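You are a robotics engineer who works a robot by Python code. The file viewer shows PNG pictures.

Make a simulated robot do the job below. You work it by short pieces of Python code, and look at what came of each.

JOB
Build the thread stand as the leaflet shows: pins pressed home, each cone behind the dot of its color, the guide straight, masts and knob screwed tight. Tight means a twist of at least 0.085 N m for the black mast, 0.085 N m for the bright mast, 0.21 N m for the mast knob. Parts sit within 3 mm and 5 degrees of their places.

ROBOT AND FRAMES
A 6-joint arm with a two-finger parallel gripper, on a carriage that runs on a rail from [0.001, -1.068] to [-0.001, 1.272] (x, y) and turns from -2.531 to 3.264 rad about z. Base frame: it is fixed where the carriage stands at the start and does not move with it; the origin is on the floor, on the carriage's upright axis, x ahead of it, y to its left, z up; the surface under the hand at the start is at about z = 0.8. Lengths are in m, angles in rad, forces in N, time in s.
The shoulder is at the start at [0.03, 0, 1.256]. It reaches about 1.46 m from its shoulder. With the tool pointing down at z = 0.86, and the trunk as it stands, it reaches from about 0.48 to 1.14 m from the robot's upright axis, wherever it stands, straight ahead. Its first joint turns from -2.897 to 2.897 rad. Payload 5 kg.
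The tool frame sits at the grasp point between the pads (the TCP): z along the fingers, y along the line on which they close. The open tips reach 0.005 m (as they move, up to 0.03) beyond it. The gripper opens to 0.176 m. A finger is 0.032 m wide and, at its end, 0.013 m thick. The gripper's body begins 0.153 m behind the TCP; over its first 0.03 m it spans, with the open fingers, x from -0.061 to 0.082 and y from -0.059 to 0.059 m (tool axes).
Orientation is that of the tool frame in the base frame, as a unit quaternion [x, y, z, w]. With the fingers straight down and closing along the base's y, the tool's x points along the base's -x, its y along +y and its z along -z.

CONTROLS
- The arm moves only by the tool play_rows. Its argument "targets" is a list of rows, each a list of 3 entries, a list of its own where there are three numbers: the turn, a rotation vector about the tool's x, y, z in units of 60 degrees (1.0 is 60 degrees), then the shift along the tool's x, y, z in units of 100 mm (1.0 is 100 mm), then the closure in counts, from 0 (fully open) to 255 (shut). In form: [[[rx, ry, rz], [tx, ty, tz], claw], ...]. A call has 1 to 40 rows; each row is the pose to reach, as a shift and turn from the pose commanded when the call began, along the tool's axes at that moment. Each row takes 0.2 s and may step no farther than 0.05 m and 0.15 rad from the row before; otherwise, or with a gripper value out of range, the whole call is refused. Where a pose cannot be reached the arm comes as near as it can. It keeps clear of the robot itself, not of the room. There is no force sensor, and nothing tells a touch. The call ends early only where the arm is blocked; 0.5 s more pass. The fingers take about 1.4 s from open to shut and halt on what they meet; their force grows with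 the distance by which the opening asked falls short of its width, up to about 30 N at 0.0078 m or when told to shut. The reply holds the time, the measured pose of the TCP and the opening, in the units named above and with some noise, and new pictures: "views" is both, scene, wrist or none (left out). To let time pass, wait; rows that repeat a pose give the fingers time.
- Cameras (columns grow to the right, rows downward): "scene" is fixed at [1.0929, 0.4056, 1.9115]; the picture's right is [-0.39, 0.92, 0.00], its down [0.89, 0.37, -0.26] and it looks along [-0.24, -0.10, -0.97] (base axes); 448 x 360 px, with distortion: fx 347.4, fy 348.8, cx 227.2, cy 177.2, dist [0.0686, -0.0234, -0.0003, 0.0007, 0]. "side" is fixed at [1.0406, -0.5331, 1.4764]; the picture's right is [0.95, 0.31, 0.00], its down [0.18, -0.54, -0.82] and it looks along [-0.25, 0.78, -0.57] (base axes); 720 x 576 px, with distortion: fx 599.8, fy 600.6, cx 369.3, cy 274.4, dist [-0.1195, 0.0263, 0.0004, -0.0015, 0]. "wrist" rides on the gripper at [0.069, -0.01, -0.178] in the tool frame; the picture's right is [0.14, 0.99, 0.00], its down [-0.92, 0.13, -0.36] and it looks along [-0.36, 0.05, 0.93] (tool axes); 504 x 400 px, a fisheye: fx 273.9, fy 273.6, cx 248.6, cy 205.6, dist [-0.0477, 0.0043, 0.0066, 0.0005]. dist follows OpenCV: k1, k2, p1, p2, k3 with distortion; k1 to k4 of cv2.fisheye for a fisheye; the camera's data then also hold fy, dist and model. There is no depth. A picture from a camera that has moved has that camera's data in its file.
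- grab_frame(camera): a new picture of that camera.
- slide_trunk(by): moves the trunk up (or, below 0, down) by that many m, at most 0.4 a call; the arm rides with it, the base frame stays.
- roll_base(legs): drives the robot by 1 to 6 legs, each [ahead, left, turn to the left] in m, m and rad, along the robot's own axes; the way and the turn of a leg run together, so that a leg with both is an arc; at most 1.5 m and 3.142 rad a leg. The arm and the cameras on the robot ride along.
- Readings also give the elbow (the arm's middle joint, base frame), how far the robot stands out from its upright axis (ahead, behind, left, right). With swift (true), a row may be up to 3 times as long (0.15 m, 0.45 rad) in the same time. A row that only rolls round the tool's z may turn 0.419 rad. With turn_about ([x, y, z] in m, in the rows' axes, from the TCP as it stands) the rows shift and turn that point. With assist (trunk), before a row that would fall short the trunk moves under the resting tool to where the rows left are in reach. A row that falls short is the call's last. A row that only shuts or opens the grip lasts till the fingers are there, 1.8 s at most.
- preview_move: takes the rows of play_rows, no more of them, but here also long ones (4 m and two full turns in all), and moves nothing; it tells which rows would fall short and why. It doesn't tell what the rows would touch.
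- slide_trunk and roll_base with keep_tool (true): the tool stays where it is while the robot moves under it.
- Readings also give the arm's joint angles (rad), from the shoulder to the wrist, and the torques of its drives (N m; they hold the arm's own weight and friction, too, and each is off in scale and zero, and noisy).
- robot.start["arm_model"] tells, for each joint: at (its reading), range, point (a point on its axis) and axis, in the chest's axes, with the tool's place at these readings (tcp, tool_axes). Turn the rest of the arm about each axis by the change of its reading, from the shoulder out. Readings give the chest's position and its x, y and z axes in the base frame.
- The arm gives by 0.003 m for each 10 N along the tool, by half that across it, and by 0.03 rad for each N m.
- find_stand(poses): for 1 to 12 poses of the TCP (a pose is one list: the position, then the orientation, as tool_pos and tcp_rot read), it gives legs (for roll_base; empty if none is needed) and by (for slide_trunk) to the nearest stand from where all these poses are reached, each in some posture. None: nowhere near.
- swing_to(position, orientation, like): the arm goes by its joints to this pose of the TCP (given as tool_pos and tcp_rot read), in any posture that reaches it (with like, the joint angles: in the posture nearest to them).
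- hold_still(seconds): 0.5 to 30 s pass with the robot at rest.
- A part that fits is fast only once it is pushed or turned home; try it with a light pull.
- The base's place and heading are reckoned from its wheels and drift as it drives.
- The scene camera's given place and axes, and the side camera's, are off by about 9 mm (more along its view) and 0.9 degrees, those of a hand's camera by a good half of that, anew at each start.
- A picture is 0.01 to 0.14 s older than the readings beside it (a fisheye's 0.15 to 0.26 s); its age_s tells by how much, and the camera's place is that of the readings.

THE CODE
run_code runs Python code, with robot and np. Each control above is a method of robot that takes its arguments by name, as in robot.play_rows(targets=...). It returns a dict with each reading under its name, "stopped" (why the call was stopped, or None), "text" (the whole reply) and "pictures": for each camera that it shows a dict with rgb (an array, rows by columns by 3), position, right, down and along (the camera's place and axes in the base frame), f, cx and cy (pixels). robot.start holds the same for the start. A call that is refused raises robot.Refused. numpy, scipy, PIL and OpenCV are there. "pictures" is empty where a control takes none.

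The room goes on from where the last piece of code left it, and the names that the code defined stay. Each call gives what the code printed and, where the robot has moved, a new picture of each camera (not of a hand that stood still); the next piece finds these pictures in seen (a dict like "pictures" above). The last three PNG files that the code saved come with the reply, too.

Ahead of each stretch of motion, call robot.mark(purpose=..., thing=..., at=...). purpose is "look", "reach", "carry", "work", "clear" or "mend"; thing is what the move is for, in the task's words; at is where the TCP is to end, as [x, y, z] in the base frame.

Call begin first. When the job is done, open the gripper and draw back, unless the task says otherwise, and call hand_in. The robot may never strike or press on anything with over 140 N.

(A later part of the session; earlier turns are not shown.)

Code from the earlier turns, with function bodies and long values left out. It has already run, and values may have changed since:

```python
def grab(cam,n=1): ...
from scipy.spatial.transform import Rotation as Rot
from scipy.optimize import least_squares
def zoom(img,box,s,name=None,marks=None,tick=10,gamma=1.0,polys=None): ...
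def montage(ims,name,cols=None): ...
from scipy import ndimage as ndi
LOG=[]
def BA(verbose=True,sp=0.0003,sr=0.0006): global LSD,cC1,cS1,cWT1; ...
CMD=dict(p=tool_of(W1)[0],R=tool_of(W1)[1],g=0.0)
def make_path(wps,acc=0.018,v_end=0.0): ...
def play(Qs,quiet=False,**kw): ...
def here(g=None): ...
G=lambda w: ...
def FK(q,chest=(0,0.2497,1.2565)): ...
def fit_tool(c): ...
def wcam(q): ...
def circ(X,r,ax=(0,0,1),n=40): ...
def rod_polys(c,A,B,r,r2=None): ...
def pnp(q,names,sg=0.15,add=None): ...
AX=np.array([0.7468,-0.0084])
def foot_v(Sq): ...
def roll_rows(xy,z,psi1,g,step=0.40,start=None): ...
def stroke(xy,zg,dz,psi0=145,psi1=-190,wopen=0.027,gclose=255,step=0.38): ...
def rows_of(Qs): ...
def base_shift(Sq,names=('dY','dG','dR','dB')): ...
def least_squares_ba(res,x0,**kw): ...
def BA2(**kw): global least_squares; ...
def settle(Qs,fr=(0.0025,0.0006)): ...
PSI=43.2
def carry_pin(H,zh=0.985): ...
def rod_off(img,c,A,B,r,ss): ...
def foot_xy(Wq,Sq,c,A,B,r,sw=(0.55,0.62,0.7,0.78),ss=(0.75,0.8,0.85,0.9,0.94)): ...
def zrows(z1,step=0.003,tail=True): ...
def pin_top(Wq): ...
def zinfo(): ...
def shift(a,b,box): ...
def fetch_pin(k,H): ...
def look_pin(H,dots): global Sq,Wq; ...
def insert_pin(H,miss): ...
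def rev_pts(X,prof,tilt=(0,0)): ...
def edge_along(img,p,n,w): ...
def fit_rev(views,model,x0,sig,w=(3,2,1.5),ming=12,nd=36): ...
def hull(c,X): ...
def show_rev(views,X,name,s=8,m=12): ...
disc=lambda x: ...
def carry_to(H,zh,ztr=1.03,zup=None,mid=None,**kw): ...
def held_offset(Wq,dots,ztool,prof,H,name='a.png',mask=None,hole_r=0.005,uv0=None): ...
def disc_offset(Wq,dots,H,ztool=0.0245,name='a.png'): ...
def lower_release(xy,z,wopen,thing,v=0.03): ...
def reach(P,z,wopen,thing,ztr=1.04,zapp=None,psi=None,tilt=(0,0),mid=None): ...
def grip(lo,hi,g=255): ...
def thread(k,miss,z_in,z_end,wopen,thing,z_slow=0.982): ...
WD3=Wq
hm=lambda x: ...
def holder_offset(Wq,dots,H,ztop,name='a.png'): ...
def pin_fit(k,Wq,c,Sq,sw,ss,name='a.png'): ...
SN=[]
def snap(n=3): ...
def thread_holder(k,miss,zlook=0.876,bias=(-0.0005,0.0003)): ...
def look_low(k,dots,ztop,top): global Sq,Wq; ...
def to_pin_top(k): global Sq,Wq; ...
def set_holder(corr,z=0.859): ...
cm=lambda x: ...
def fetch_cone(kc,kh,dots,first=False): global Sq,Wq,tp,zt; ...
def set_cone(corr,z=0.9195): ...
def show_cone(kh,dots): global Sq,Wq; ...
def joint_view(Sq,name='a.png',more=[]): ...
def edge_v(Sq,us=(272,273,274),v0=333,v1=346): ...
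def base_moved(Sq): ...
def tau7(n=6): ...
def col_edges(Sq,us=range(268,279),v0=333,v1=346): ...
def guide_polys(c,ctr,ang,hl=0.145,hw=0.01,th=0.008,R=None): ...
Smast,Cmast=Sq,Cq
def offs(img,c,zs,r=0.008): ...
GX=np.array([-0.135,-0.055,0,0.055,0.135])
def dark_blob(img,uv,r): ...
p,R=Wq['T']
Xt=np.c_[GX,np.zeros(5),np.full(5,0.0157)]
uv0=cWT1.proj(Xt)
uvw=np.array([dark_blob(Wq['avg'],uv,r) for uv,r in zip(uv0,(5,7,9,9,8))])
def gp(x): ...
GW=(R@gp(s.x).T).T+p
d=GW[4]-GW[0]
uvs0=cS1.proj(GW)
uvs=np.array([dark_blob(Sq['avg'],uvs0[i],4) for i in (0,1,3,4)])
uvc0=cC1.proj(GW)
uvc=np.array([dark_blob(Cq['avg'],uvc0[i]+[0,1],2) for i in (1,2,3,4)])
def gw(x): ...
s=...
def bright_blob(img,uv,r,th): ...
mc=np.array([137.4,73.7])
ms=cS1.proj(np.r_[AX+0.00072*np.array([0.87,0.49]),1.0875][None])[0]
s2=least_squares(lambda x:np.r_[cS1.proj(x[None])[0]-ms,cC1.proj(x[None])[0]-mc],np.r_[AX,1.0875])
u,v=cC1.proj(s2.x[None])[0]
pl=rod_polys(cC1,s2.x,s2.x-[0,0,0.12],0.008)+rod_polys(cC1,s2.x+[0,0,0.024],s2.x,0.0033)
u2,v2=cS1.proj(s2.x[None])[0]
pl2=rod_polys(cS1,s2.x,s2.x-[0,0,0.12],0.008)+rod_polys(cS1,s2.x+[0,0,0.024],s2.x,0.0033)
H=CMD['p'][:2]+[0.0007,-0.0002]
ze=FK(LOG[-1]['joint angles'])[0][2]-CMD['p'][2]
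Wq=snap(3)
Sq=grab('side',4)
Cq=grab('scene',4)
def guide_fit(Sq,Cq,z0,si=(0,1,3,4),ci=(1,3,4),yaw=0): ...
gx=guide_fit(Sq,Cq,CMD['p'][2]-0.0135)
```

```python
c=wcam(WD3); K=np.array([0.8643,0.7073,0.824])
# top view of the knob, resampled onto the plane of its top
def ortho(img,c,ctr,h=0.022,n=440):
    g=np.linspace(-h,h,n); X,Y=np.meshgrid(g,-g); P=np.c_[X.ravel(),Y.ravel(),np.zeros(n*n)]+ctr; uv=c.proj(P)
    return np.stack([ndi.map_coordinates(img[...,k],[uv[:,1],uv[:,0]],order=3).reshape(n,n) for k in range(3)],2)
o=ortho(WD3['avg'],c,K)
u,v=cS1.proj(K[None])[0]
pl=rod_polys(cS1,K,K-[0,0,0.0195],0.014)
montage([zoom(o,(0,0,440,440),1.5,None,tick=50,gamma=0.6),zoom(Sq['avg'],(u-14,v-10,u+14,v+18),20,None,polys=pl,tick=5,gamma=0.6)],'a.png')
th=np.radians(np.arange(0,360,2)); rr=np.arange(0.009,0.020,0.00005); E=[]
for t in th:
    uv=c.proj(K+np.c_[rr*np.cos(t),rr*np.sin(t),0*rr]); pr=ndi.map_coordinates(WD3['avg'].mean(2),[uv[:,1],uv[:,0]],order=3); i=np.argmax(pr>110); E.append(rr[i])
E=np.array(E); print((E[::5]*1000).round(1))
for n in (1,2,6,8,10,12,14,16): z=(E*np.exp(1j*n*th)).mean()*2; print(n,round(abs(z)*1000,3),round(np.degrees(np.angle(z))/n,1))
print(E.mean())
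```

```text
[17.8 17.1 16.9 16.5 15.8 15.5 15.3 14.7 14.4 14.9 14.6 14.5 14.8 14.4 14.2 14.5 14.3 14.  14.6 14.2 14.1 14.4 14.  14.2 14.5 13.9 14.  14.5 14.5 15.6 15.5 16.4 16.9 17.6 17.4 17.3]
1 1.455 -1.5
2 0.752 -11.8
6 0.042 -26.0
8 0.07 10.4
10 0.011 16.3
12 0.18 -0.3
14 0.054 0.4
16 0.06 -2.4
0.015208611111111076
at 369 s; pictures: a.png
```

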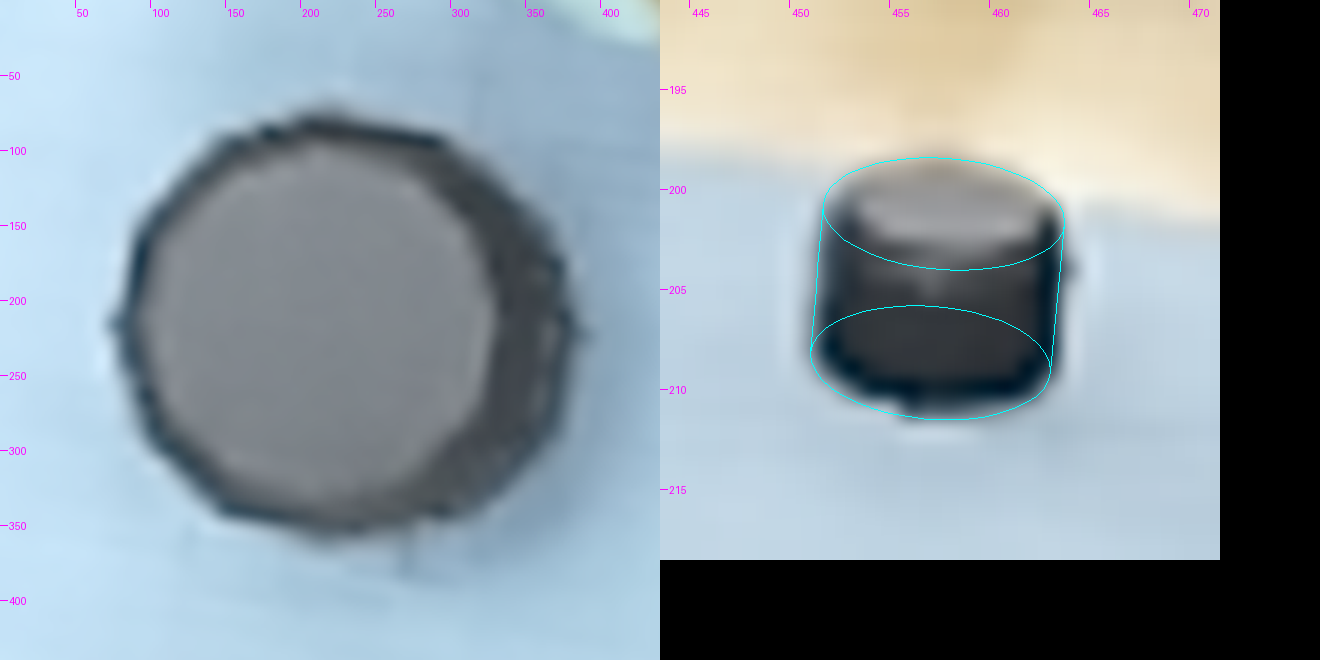

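```python
robot.mark(purpose='clear',thing='guide',at=[H[0],H[1],1.17])
play([here(G(0.036))],quiet=True)
T=np.array([0.8643+0.0003,0.7073+0.0010,0.8385])
Qs=make_path([dict(p=[H[0],H[1],1.13],v=0.02,r=0.002),dict(p=[H[0],H[1],1.18],r=0.02),dict(p=[0.79,0.22,1.16],psi=-88,r=0.08),dict(p=[T[0],T[1],0.92],psi=15,g=G(0.044),r=0.055),dict(p=T+[0,0,0.024],v=0.035,r=0.002),dict(p=T,v=0.008)])
print(Qs[:,:4].round(3))
robot.mark(purpose='reach',thing='mast knob',at=T.tolist())
play(Qs); zinfo()
Wq=snap(3); Sq=grab('side',4); Cq=grab('scene',4); c=wcam(Wq)
gx=guide_fit(Sq,Cq,1.0985); Sg,Cg=Sq,Cq
zoom(Wq['avg'],(200,150,300,250),7,'a.png',polys=rod_polys(c,K,K-[0,0,0.0195],0.014),gamma=0.7)
u,v=cS1.proj(K[None])[0]
montage([zoom(Sq['avg'],(u-25,v-30,u+25,v+25),10,None,gamma=0.7),zoom(Sq['avg'],(240,228,290,283),10,None)],'b.png')
```

```text
[[ 0.747 -0.008  1.128 -2.388]
 [ 0.747 -0.008  1.156 -2.388]
 [ 0.752  0.016  1.178 -2.3  ]
 [ 0.759  0.053  1.175 -2.159]
 [ 0.766  0.091  1.171 -2.018]
 [ 0.773  0.129  1.168 -1.878]
 [ 0.78   0.166  1.165 -1.737]
 [ 0.787  0.204  1.158 -1.596]
 [ 0.793  0.242  1.146 -1.456]
 [ 0.799  0.28   1.13  -1.315]
 [ 0.805  0.318  1.112 -1.174]
 [ 0.811  0.356  1.093 -1.034]
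 [ 0.817  0.395  1.074 -0.893]
 [ 0.823  0.433  1.055 -0.752]
 [ 0.828  0.471  1.037 -0.612]
 [ 0.834  0.509  1.018 -0.471]
 [ 0.84   0.547  0.999 -0.33 ]
 [ 0.846  0.586  0.98  -0.19 ]
 [ 0.852  0.624  0.962 -0.049]
 [ 0.858  0.662  0.943  0.091]
 [ 0.863  0.698  0.917  0.225]
 [ 0.865  0.708  0.882  0.262]
 [ 0.865  0.708  0.862  0.262]
 [ 0.865  0.708  0.854  0.262]
 [ 0.865  0.708  0.846  0.262]
 [ 0.865  0.708  0.838  0.262]]
26 rows; cmd [0.8646 0.7083 0.8385] psi 15.0
t 375.0 stop None pos [0.8628, 0.7084, 0.8391] psi 14.95 zax [ 0.0042 -0.0015 -1.    ] w 0.043
   q [-0.503, 1.126, 0.0, 1.295, -0.005, 0.719, 0.244] tau [3.86, -66.08, 2.62, -14.19, 0.15, 0.03, -1.26] chest [0.0, 0.2505, 1.2571]
   FK [0.8633 0.7069 0.8386] z err FK 0.1 read 0.6
act [0.8627 0.7079 0.8388] err mm [-1.9 -0.4  0.3] rot err mrad [-2.6 -3.1  0.4]
guide [ 0.7482 -0.008   1.0988] pitch,yaw deg [-0.04 -0.29] res 0.51
at 375 s; pictures: scene, wrist, side, a.png, b.png
```

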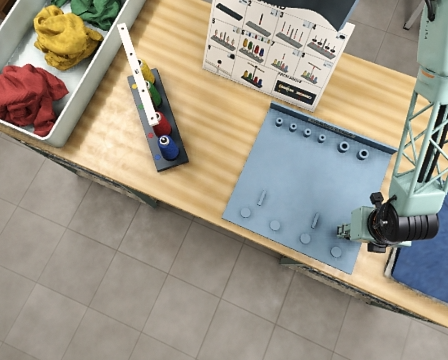

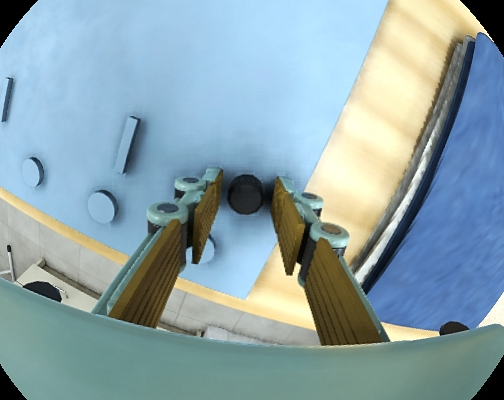

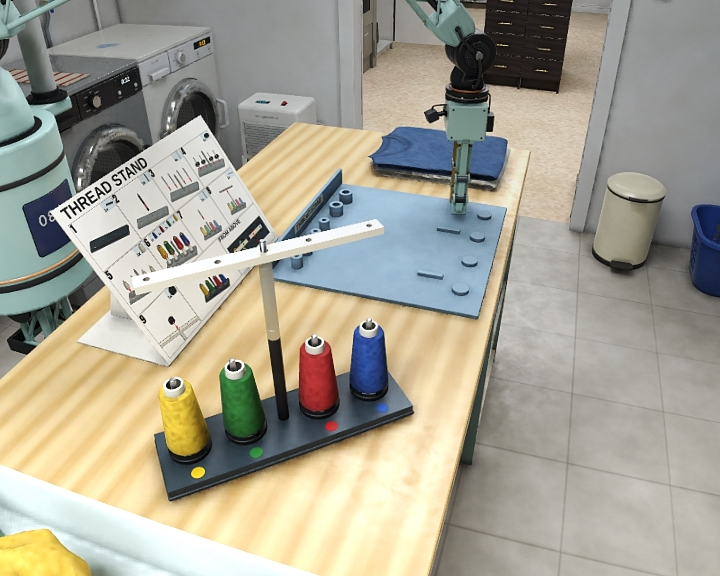

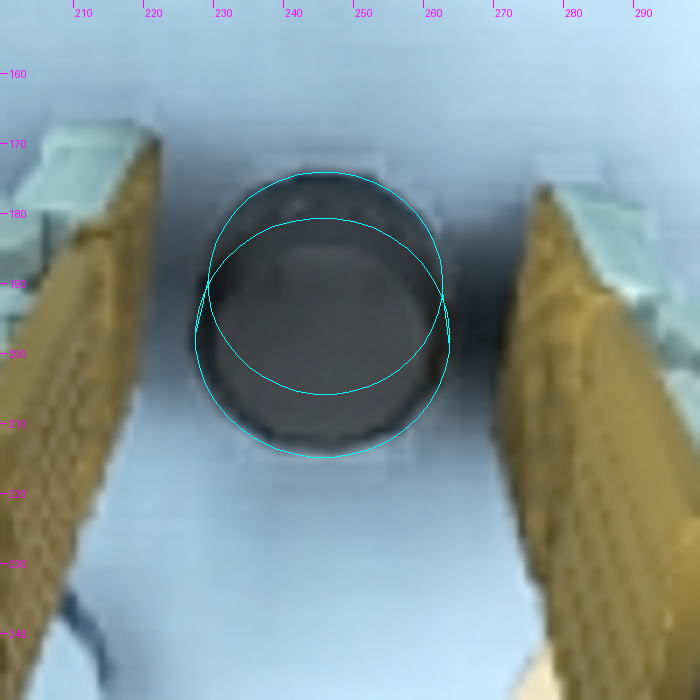

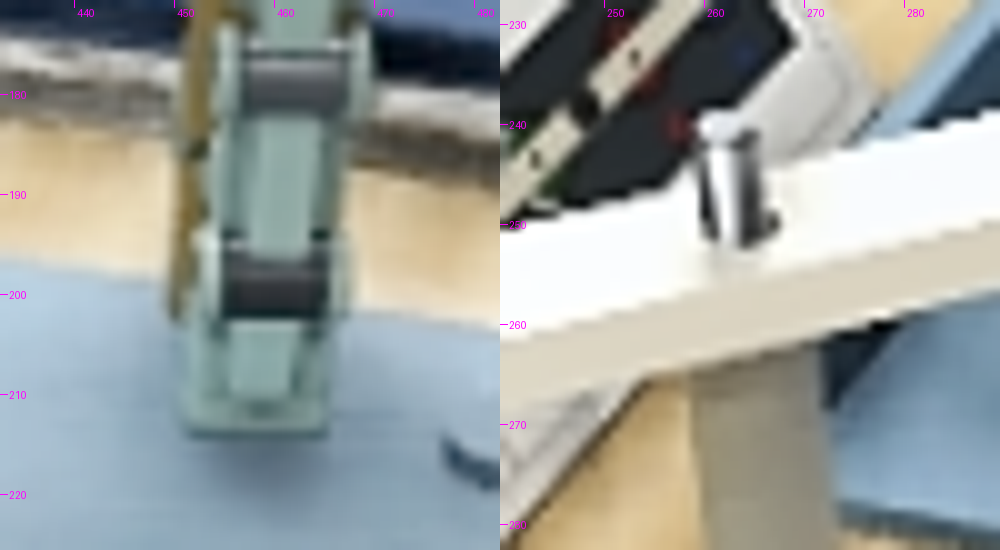

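```python
a=here(G(0.036)); a[:2]+=[0.0018,-0.0005]; b=a.copy(); b[6]=255
r=play([a,b]); 
assert 0.024<r['gripper_width']<0.032
robot.mark(purpose='carry',thing='mast knob',at=[AX[0],AX[1],1.135])
x,y,z=CMD['p']; H2=H+[0,0]
Qs=settle(make_path([dict(p=[x,y,z+0.012],v=0.012,r=0.002),dict(p=[x,y,0.93],r=0.06),dict(p=[0.79,0.25,1.18],psi=100,r=0.08),dict(p=[H2[0],H2[1],1.18],psi=143,r=0.018),dict(p=[H2[0],H2[1],1.156],v=0.015)]))
print(Qs[:,:4].round(3))
play(Qs); Wq=snap(3); Sq=grab('side',4); Cq=grab('scene',4)
p,R=Wq['T']; c=wcam(Wq)
Kt=np.array([0,0,0.8388-0.824]); Kb=np.array([0,0,0.8388-0.8045])
zoom(Wq['avg'],(200,130,300,250),7,'a.png',polys=rod_polys(cWT1,Kt,Kb,0.014),gamma=0.7)
pl=rod_polys(cS1,p+R@Kt,p+R@Kb,0.014)
montage([zoom(Sq['avg'],(235,205,290,270),11,None,gamma=0.7,polys=pl),zoom(Sq['avg'],(235,205,290,270),11,None,gamma=0.7)],'b.png')
```

```text
2 rows; cmd [0.8664 0.7078 0.8385] psi 15.0
t 375.7 stop None pos [0.8654, 0.7082, 0.8389] psi 15.06 zax [ 0.0022 -0.0017 -1.    ] w 0.0294
   q [-0.501, 1.127, 0.0, 1.29, -0.003, 0.723, 0.241] tau [4.68, -65.05, 2.83, -14.33, 0.02, -0.35, -1.31] chest [-0.0001, 0.2505, 1.2572]
[[ 0.866  0.708  0.85   0.262]
 [ 0.866  0.708  0.872  0.262]
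 [ 0.866  0.704  0.912  0.275]
 [ 0.861  0.675  0.946  0.369]
 [ 0.854  0.635  0.97   0.496]
 [ 0.848  0.595  0.991  0.626]
 [ 0.841  0.555  1.013  0.756]
 [ 0.834  0.515  1.035  0.886]
 [ 0.828  0.475  1.057  1.016]
 [ 0.821  0.435  1.079  1.146]
 [ 0.814  0.395  1.101  1.276]
 [ 0.807  0.355  1.123  1.406]
 [ 0.801  0.315  1.145  1.536]
 [ 0.794  0.273  1.163  1.669]
 [ 0.786  0.229  1.175  1.804]
 [ 0.779  0.184  1.18   1.939]
 [ 0.771  0.138  1.18   2.071]
 [ 0.764  0.092  1.18   2.204]
 [ 0.756  0.047  1.18   2.337]
 [ 0.75   0.008  1.18   2.451]
 [ 0.747 -0.008  1.167  2.496]
 [ 0.747 -0.008  1.158  2.496]
 [ 0.747 -0.008  1.157  2.496]
 [ 0.747 -0.008  1.156  2.496]]
24 rows; cmd [ 0.7472 -0.0077  1.156 ] psi 143.0
t 380.8 stop None pos [0.7477, -0.0081, 1.1558] psi 143.17 zax [-0.0013  0.0025 -1.    ] w 0.0294
   q [0.346, 0.571, 0.0, 1.751, 0.002, 0.82, -2.843] tau [4.2, -48.66, 2.38, -15.81, 0.21, -0.13, -1.31] chest [0.0001, 0.2504, 1.2571]
act [ 0.748  -0.0087  1.1568] err mm [ 0.8 -1.   0.8] rot err mrad [1.7 0.3 1.3]
at 381 s; pictures: scene, wrist, side, a.png, b.png
```

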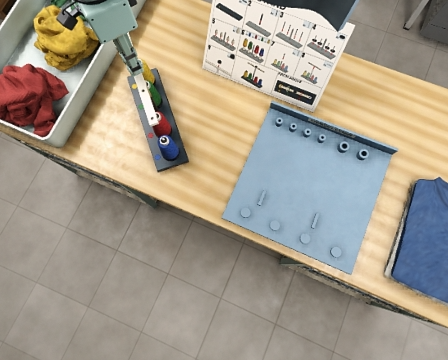

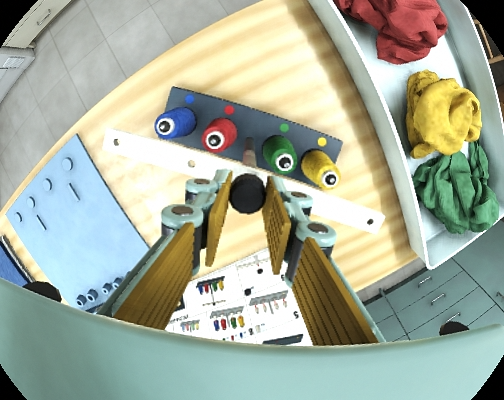

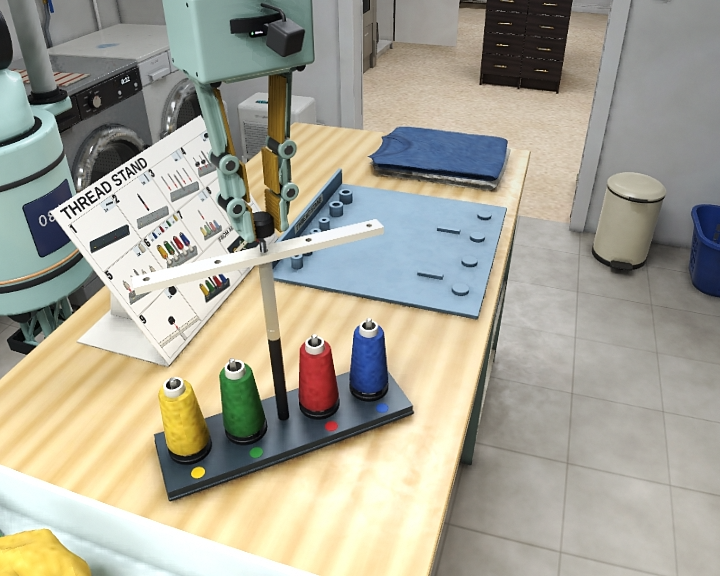

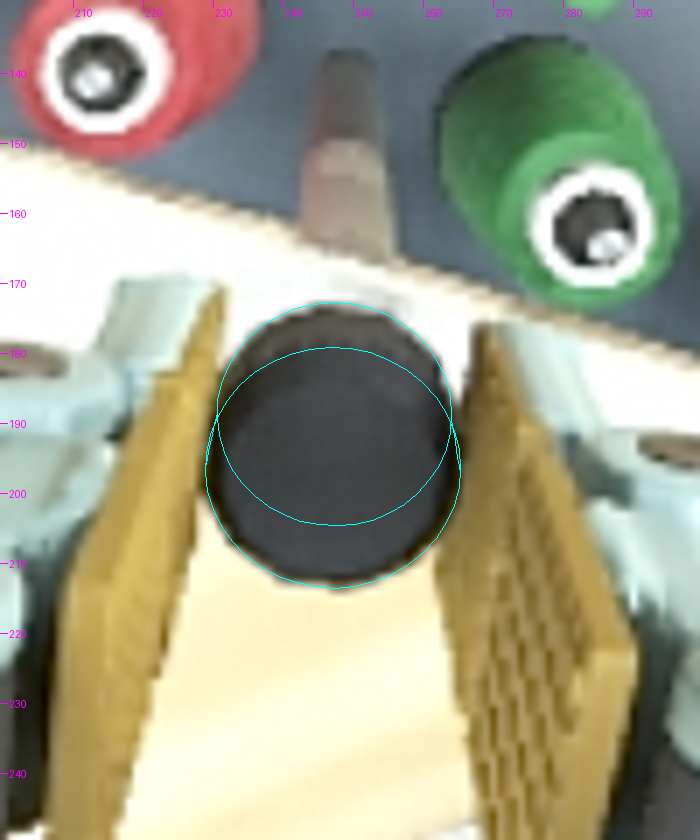

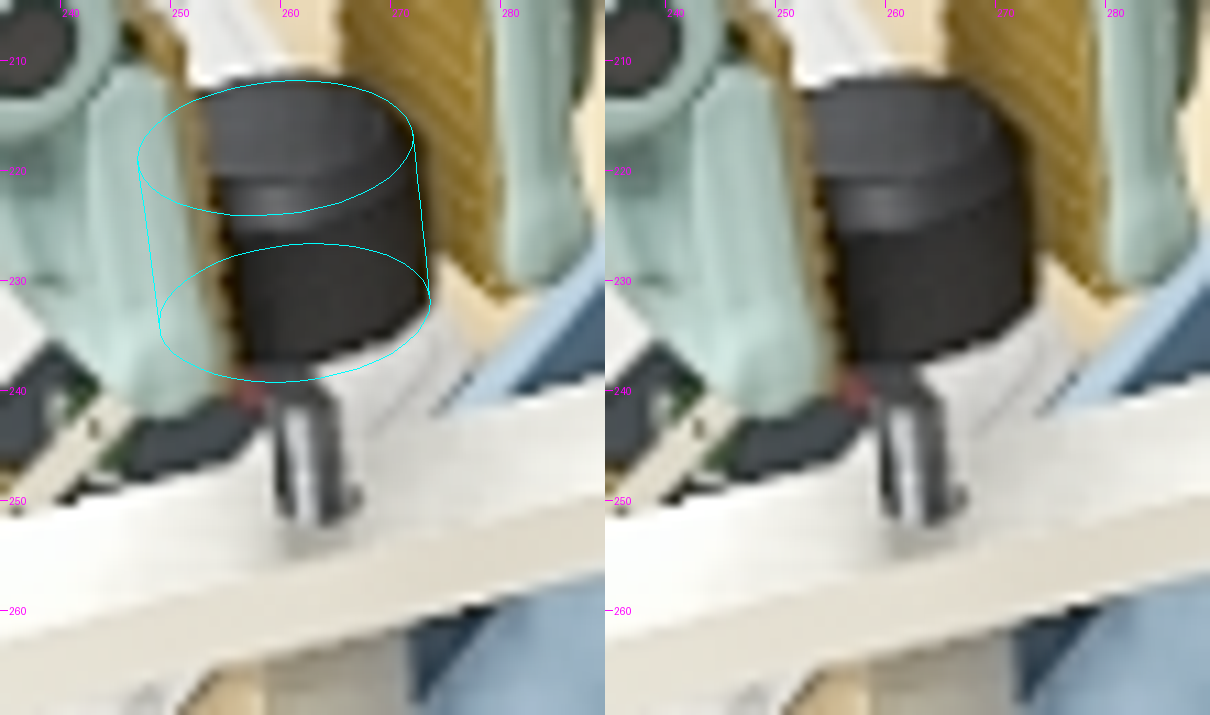

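```python
Wg=SN[-3]; pg,Rg=Wg['T']; print(pg)
st=cWT1.onz(np.array([245.5,204.3]),pg[2]-1.1118); print('stud top in tool',st.round(4),'world',(pg+Rg@st).round(4))
c=pnp(Wq,['dY','dG','dR','dB']); pt,Rt=fit_tool(c); print(pt.round(4),'knob foot',(pt+Rt@Kb).round(4))
GW=gw(gx); a=c.proj(GW); h=[dark_blob(Wq['avg'],a[i],6) for i in (0,4)]
hw=np.array([c.onz(u_,1.0978) for u_ in h]); print('guide ends (wrist)',hw.round(4),hw.mean(0).round(4))
print('wrist bright',offs(Wq['avg'],c,[1.01,1.0,0.99]))
im=Sq['avg'].mean(2)
print(im[228:232,268:278].round(0))
zoom(Wq['avg'],(95,120,400,250),4.5,'a.png',marks=list(a)+h,polys=rod_polys(c,np.r_[AX,1.0875],np.r_[AX,0.9675],0.008))
```

```text
[ 0.7475 -0.0081  1.1136]
stud top in tool [-0.0014 -0.0009  0.0018] world [ 0.7459 -0.0084  1.1118]
pnp [-0.9  0.5  0.3  0.4  0.9  0.8] res [0.13 0.1  0.14 0.17]
[ 0.7471 -0.0082  1.1571] knob foot [ 0.7471 -0.0081  1.1228]
guide ends (wrist) [[ 0.6482 -0.1003  1.0978]
 [ 0.8458  0.0844  1.0978]] [ 0.747  -0.0079  1.0978]
wrist bright ([[-1.04, 19.93], [0.49, 16.48], [0.22, 16.22]], array([-0.5 , -0.86, -0.  ]))
[[ 26.  24.  22.  22.  17.  13.  76. 118.  60.  60.]
 [ 26.  26.  24.  22.  18.  10.  85. 185. 154.  59.]
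 [ 27.  25.  23.  22.  19.   8.  80. 186. 201. 149.]
 [ 27.  26.  23.  22.  20.  11. 102. 188. 191. 195.]]
at 381 s; pictures: a.png
```

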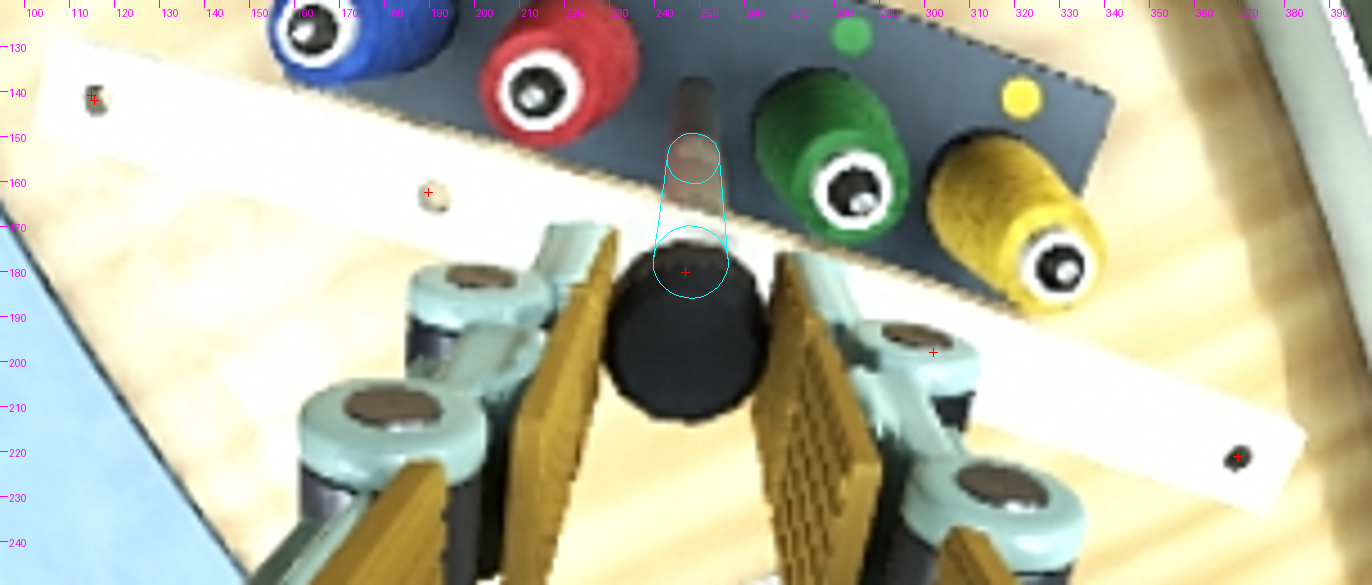

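```python
XY=CMD['p'][:2]+[-0.0006,-0.0001]
play(make_path([dict(p=[XY[0],XY[1],1.149],v=0.005,r=0.001),dict(p=[XY[0],XY[1],1.1415],v=0.003)]),quiet=True); zinfo()
ze=FK(LOG[-1]['joint angles'])[0][2]-CMD['p'][2]
if ze<0.002:
    play(zrows(1.1345,0.0025)); zinfo()
Wq=snap(3); Sq=grab('side',4); Cq=grab('scene',4)
gx=guide_fit(Sq,Cq,1.0985,ci=(3,4))
p,R=Wq['T']; pl=rod_polys(cS1,p+R@Kt,p+R@Kb,0.0144)
montage([zoom(Sq['avg'],(235,215,290,275),11,None,gamma=0.7,polys=pl),zoom(Sq['avg'],(235,215,290,275),11,None,gamma=0.7)],'b.png')
zoom(Wq['avg'],(200,150,300,250),6,'a.png',polys=rod_polys(cWT1,Kt,Kb,0.014),gamma=0.7)
```

```text
FK [ 0.7473 -0.0084  1.1424] z err FK 0.9 read 0.4
3 rows; cmd [ 0.7466 -0.0078  1.1345] psi 143.0
t 382.6 stop None pos [0.7477, -0.0073, 1.1368] psi 143.17 zax [-0.0019  0.0006 -1.    ] w 0.0294
   q [0.346, 0.592, 0.0, 1.766, 0.002, 0.785, -2.843] tau [4.24, -46.68, 2.37, -14.17, 0.3, -0.32, -1.33] chest [-0.0002, 0.2506, 1.2572]
   FK [ 0.7481 -0.0087  1.1359] z err FK 1.4 read 2.3
act [ 0.7481 -0.0081  1.1361] err mm [ 1.5 -0.3  1.6] rot err mrad [1.4 0.1 1. ]
guide [ 0.7483 -0.0081  1.0988] pitch,yaw deg [ 0.02 -0.32] res 0.39
at 383 s; pictures: scene, wrist, side, b.png, a.png
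```

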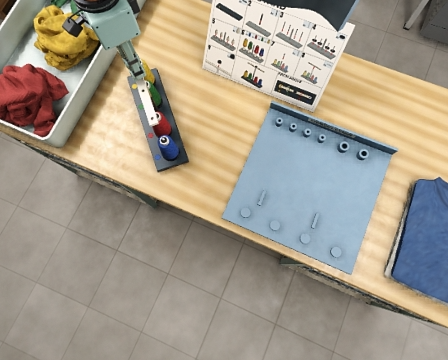

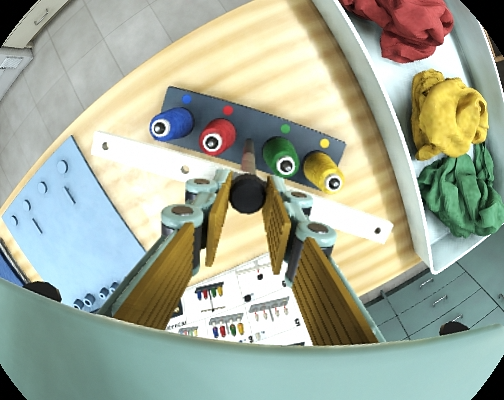

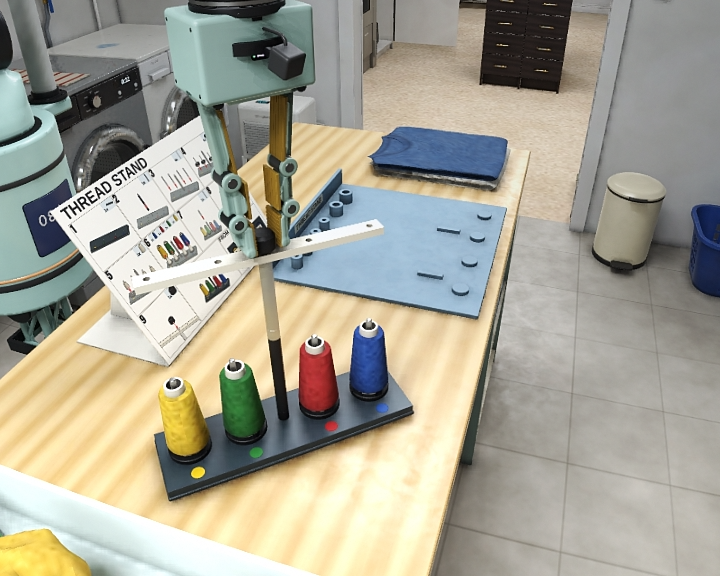

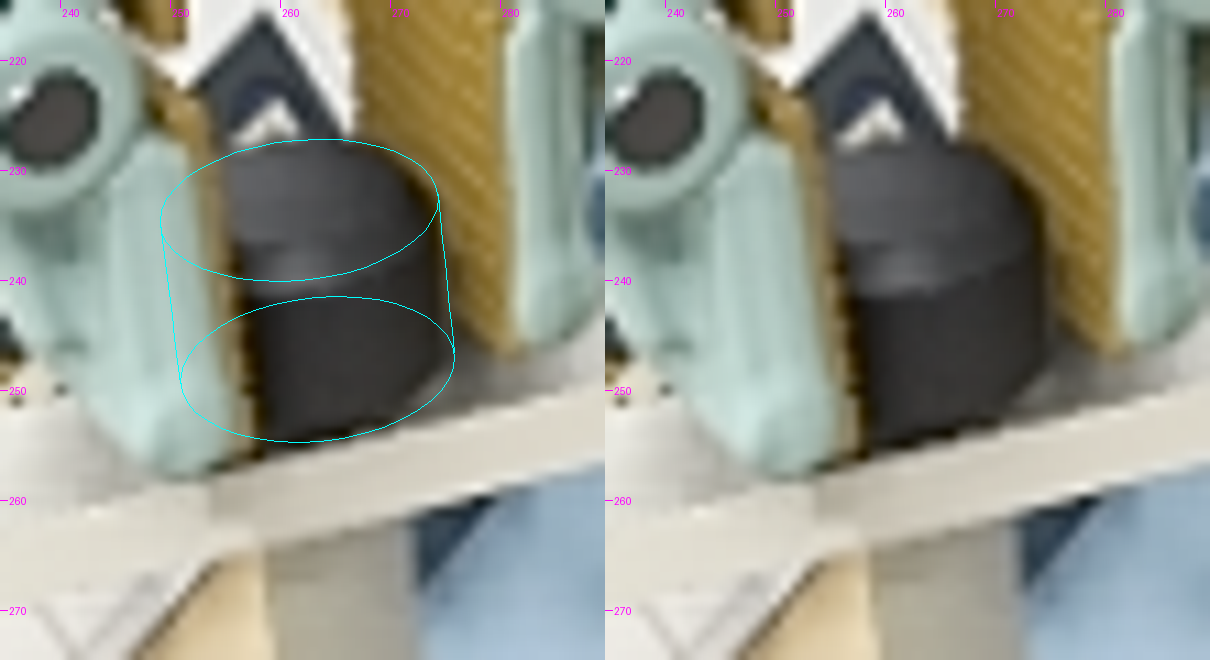

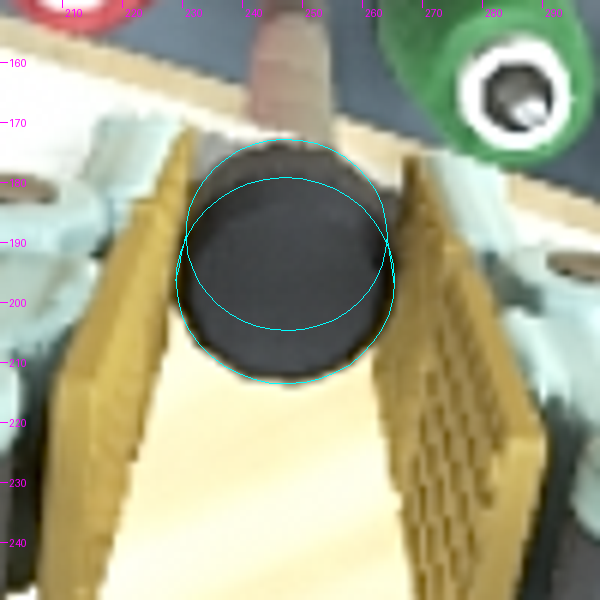

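```python
Sk0=Sq
XY=np.array([0.7470,-0.0076])
robot.mark(purpose='work',thing='mast knob',at=[AX[0],AX[1],1.132])
a=here(); a[2]=1.1340
play(np.vstack([a,roll_rows(XY,1.1330,-187,255,step=0.36,start=a)])); zinfo()
Wq=snap(3); Sq=grab('side',4); Cq=grab('scene',4); Sk1=Sq; Wk1=Wq
gx=guide_fit(Sq,Cq,1.0985,ci=(3,4)); print(base_moved(Sq))
p,R=Wq['T']; pl=rod_polys(cS1,p+R@Kt,p+R@Kb,0.0144)
montage([zoom(Sq['avg'],(235,215,290,275),11,None,gamma=0.7,polys=pl),zoom(Sq['avg'],(235,215,290,275),11,None,gamma=0.7)],'b.png')
zoom(Wq['avg'],(200,150,300,250),6,'a.png',polys=rod_polys(cWT1,Kt,Kb,0.014),gamma=0.7)
```

```text
19 rows; cmd [ 0.747  -0.0076  1.133 ] psi -187.0
t 387.1 stop None pos [0.7483, -0.0091, 1.1346] psi 173.46 zax [-0.002   0.0001 -1.    ] w 0.0294
   q [0.346, 0.593, 0.0, 1.766, 0.0, 0.785, 2.911] tau [4.83, -44.6, 2.2, -14.6, 0.28, -0.27, -1.39] chest [-0.0002, 0.2507, 1.2571]
   FK [ 0.7479 -0.0091  1.1352] z err FK 2.2 read 1.6
act [ 0.7481 -0.009   1.1347] err mm [ 1.1 -1.4  1.7] rot err mrad [1.2 2.  6.3]
guide [ 0.7482 -0.0081  1.0987] pitch,yaw deg [-0.05 -0.45] res 0.42
[[-0.0, 0.0], [-0.02, 0.01]]
at 387 s; pictures: scene, wrist, side, b.png, a.png
```

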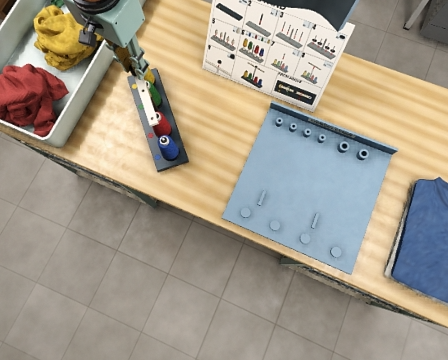

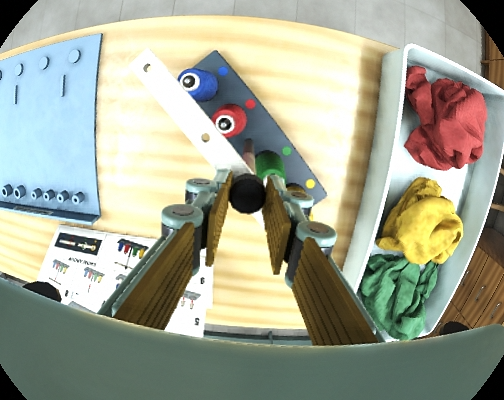

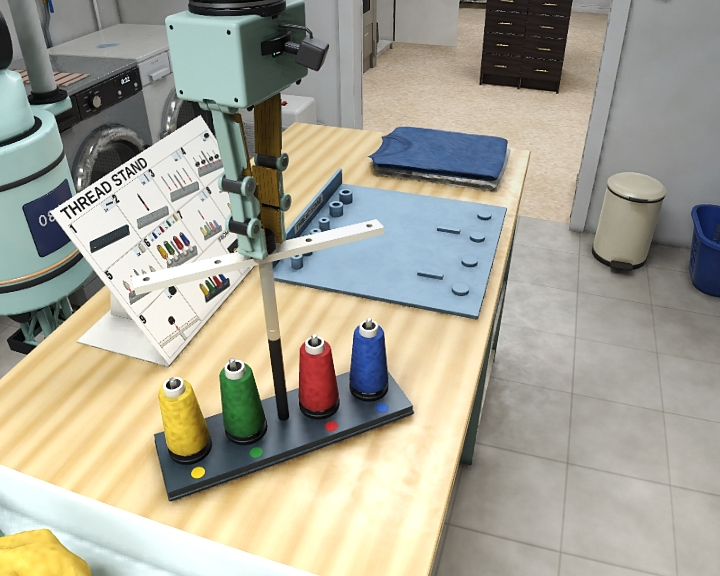

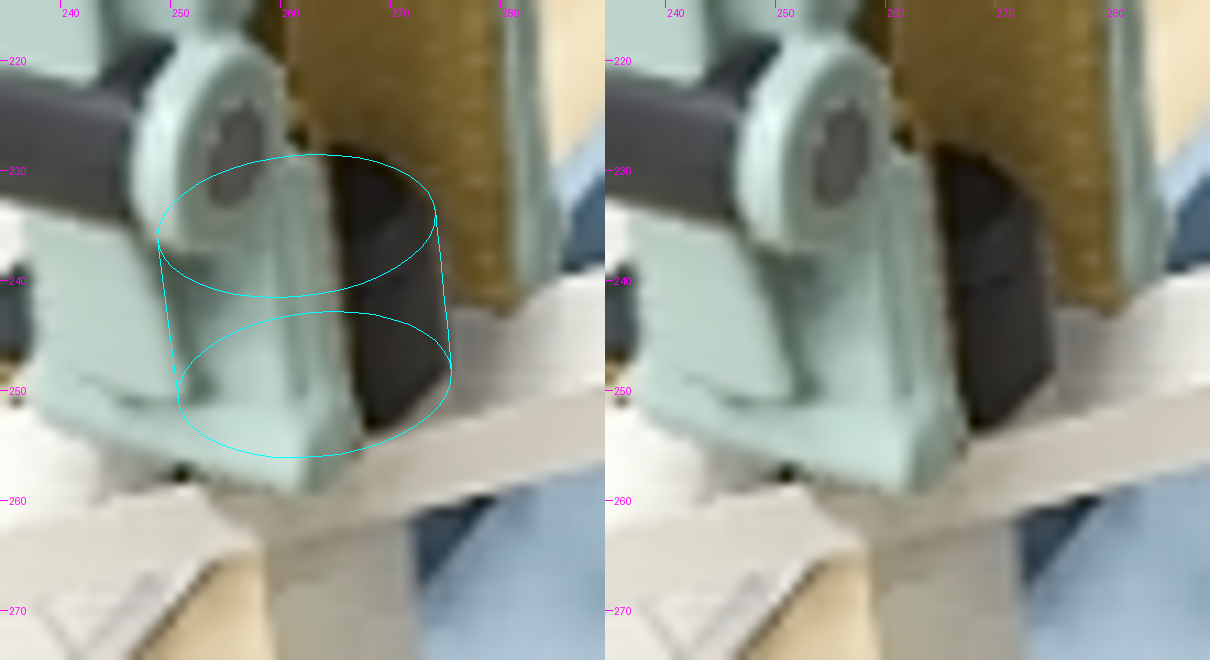

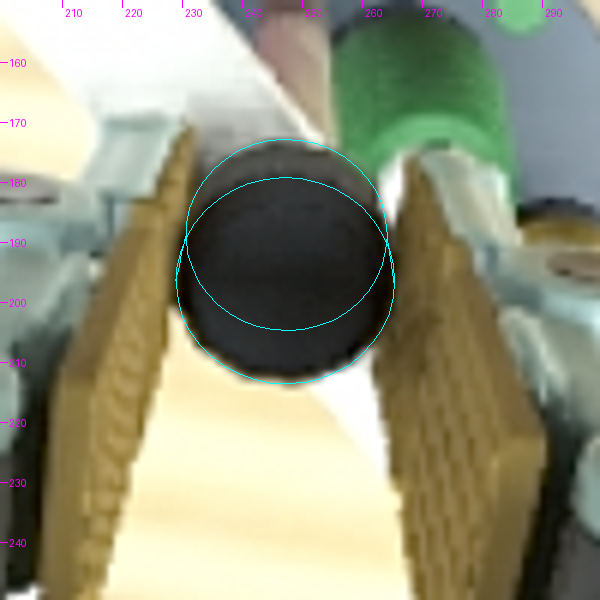

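```python
def knob_edge(Sq,us=range(260,268),v0=250,v1=260):
    im=Sq['avg'].mean(2); out=[]
    for u in us:
        vs=np.arange(v0,v1,0.05); pr=ndi.map_coordinates(im,[vs,np.full_like(vs,u)],order=3); g=np.gradient(pr); i=np.argmax(g); w=np.clip(g-g[i]*0.5,0,None); out.append((vs*w).sum()/w.sum())
    return np.mean(out)
def regrip(zg,g,psi0=143,wopen=0.038):
    a=here(G(wopen)); B_=roll_rows(XY,zg,psi0,G(wopen),start=a); c_=B_[-1].copy(); c_[6]=g
    play(np.vstack([a,B_,c_]),quiet=True)
def check(tag):
    global Sq,Cq,gx
    Sq=grab('side',4); Cq=grab('scene',4); lg=LOG[-1]
    print(tag,'FKz %.4f'%FK(lg['joint angles'])[0][2],'w',lg['gripper_width'],'q7 lag %.3f'%(-np.radians(CMD['psi'])-lg['joint angles'][0]-lg['joint angles'][-1]),'tau7',lg['joint torques'][-1],base_moved(Sq),end=' ')
    gx=guide_fit(Sq,Cq,1.0985,ci=(3,4),yaw=np.degrees(gx[4]))
print('edge0 %.2f'%knob_edge(Sk0)); KS=[Sk0]
zg=1.1345
for i in range(2):
    regrip(zg,G(0.0256)); check('gripped'); print('edge %.2f'%knob_edge(Sq)); KS.append(Sq)
    play(roll_rows(XY,zg-0.001,-187,CMD['g'],step=0.38),quiet=True); check('turned')
    zg-=0.001
    if abs(np.degrees(gx[4]))>1.5: break
montage([zoom(s['avg'],(245,220,285,270),11,None,gamma=0.7) for s in KS],'b.png')
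```

```text
edge0 255.34
gripped FKz 1.1352 w 0.0294 q7 lag -0.002 tau7 -1.27 [[-0.0, 0.0], [-0.01, -0.0]] guide [ 0.7479 -0.0081  1.0988] pitch,yaw deg [-0.14 -0.4 ] res 0.42
edge 255.28
turned FKz 1.1352 w 0.0294 q7 lag 0.003 tau7 -1.29 [[-0.0, -0.0], [-0.01, 0.01]] guide [ 0.7481 -0.0084  1.0988] pitch,yaw deg [-0.1  -0.34] res 0.54
gripped FKz 1.1330 w 0.03 q7 lag 0.003 tau7 -1.34 [[-0.0, -0.0], [-0.01, 0.0]] guide [ 0.7478 -0.0079  1.0987] pitch,yaw deg [-0.14 -0.5 ] res 0.49
edge 255.30
turned FKz 1.1322 w 0.03 q7 lag -0.000 tau7 -1.38 [[-0.0, 0.01], [-0.01, 0.0]] guide [ 0.7478 -0.0076  1.0987] pitch,yaw deg [-0.04 -0.36] res 0.49
at 408 s; pictures: scene, wrist, side, b.png
```

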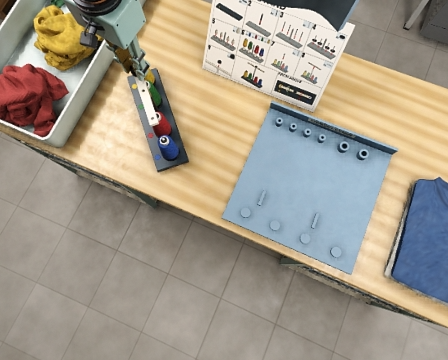

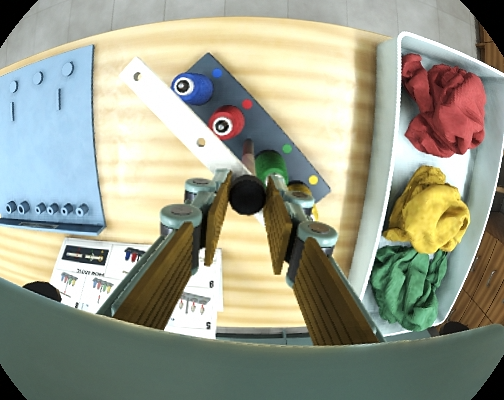

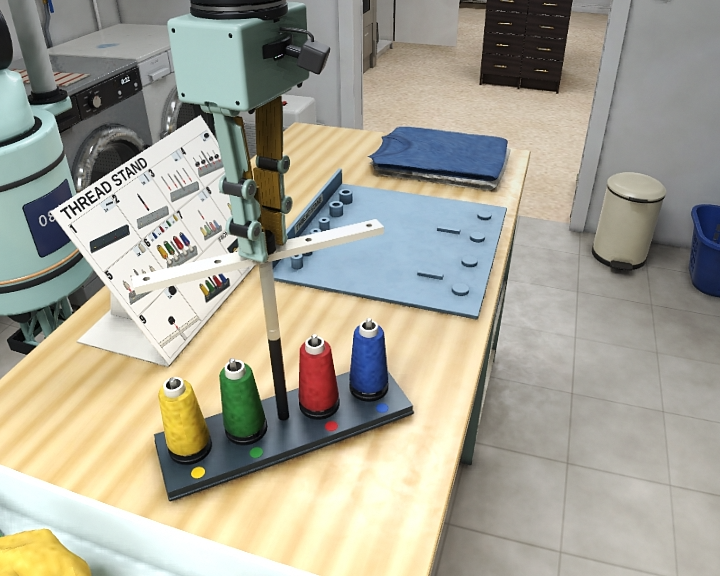

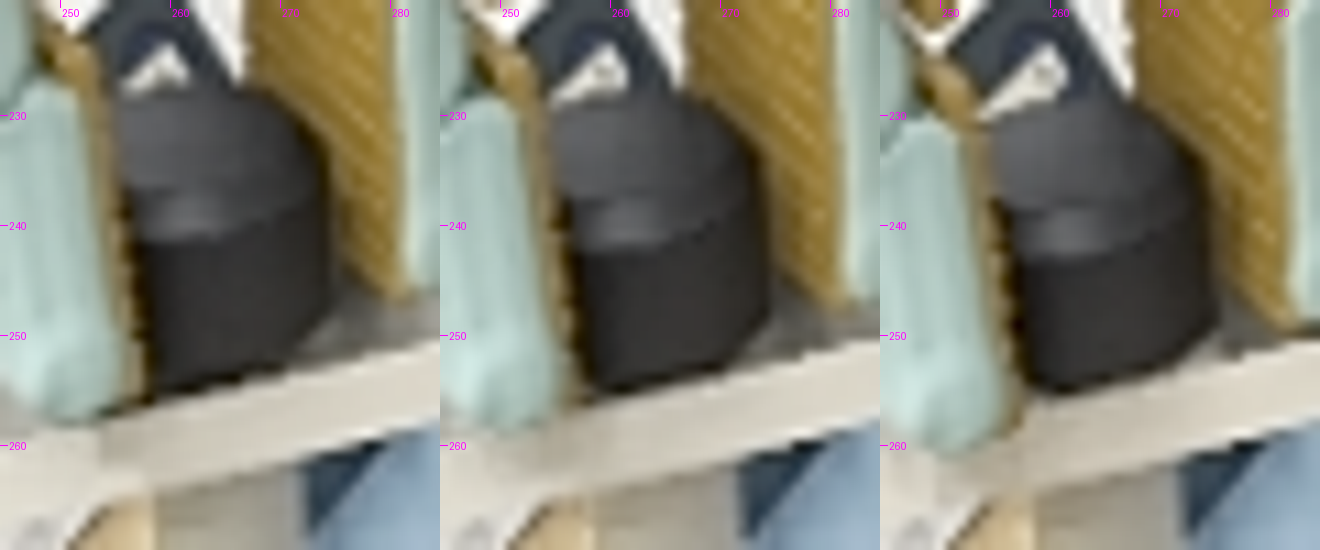

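```python
regrip(1.1332,G(0.0256)); check('gripped'); KS.append(Sq)
ctr=np.array([0.7480,-0.0085])
pl=[cS1.proj(circ(np.r_[ctr,1.0987],0.0142,np.array([0,0,1.]))),cS1.proj(circ(np.r_[ctr,1.0987+0.0165],0.0142,np.array([0,0,1.])))]
pl+=guide_polys(cS1,gx[:3],PSI+np.degrees(gx[4]),0.15,0.011,0.01)
montage([zoom(s['avg'],(248,232,280,266),14,None,gamma=0.7,polys=p_,tick=5) for s,p_ in ((KS[-2],None),(Sq,None),(Sq,pl))],'b.png')
def chamfer_v(Sq,us=(259,260,261,262,263)):
    im=Sq['avg'].mean(2); vs=np.arange(239.5,248,0.05); pr=np.mean([ndi.map_coordinates(im,[vs,np.full_like(vs,u)],order=3) for u in us],0)
    g=-np.gradient(pr); i=np.argmax(g); w=np.clip(g-g[i]*0.5,0,None); return (vs*w).sum()/w.sum()
print([round(chamfer_v(s),2) for s in KS])
```

```text
gripped FKz 1.1345 w 0.0297 q7 lag -0.001 tau7 -1.26 [[-0.0, 0.0], [-0.01, 0.01]] guide [ 0.7482 -0.008   1.0989] pitch,yaw deg [ 0.02 -0.29] res 0.45
[np.float64(241.05), np.float64(241.8), np.float64(242.63), np.float64(243.54)]
at 414 s; pictures: scene, wrist, side, b.png
```

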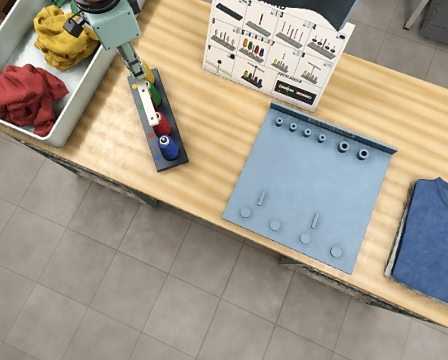

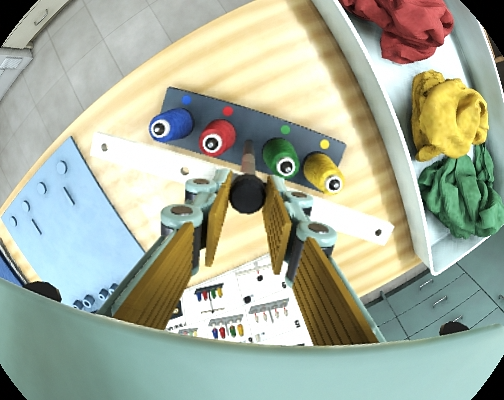

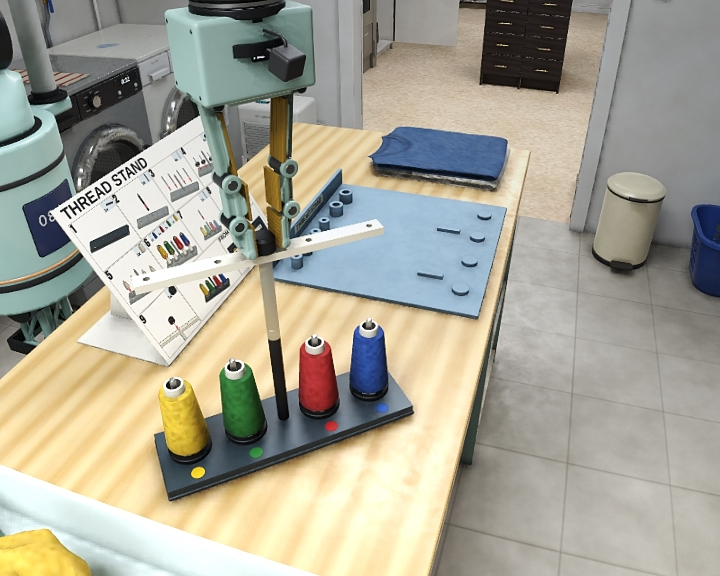

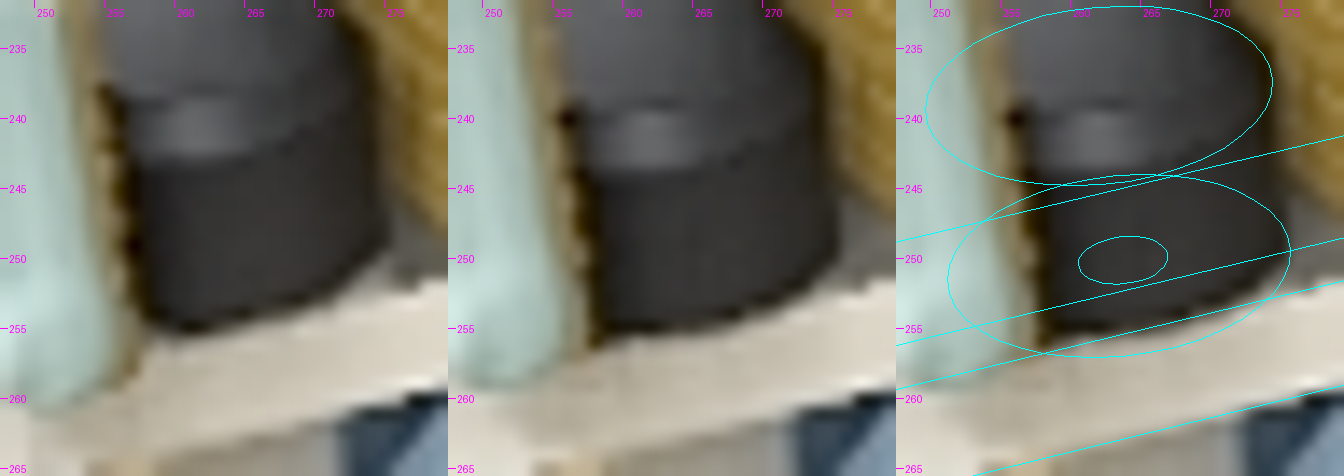

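```python
for ps,z in ((-67,1.1326),(-127,1.1324),(-187,1.1322)):
    play(roll_rows(XY,z,ps,CMD['g'],step=0.36),quiet=True); check('psi %d'%ps)
    if abs(np.degrees(gx[4]))>1.2: break
```

```text
psi -67 FKz 1.1337 w 0.0297 q7 lag -0.004 tau7 -1.28 [[-0.0, 0.0], [-0.01, 0.01]] guide [ 0.7479 -0.0079  1.0987] pitch,yaw deg [-0.06 -0.44] res 0.45
psi -127 FKz 1.1336 w 0.0297 q7 lag -0.007 tau7 -1.56 [[0.0, 0.01], [-0.01, 0.0]] guide [ 0.7479 -0.0081  1.0987] pitch,yaw deg [-0.03 -0.38] res 0.49
psi -187 FKz 1.1336 w 0.0297 q7 lag -0.000 tau7 -1.29 [[-0.0, 0.01], [-0.01, 0.0]] guide [ 0.7479 -0.008   1.0987] pitch,yaw deg [-0.04 -0.41] res 0.48
at 420 s; pictures: scene, wrist, side
```

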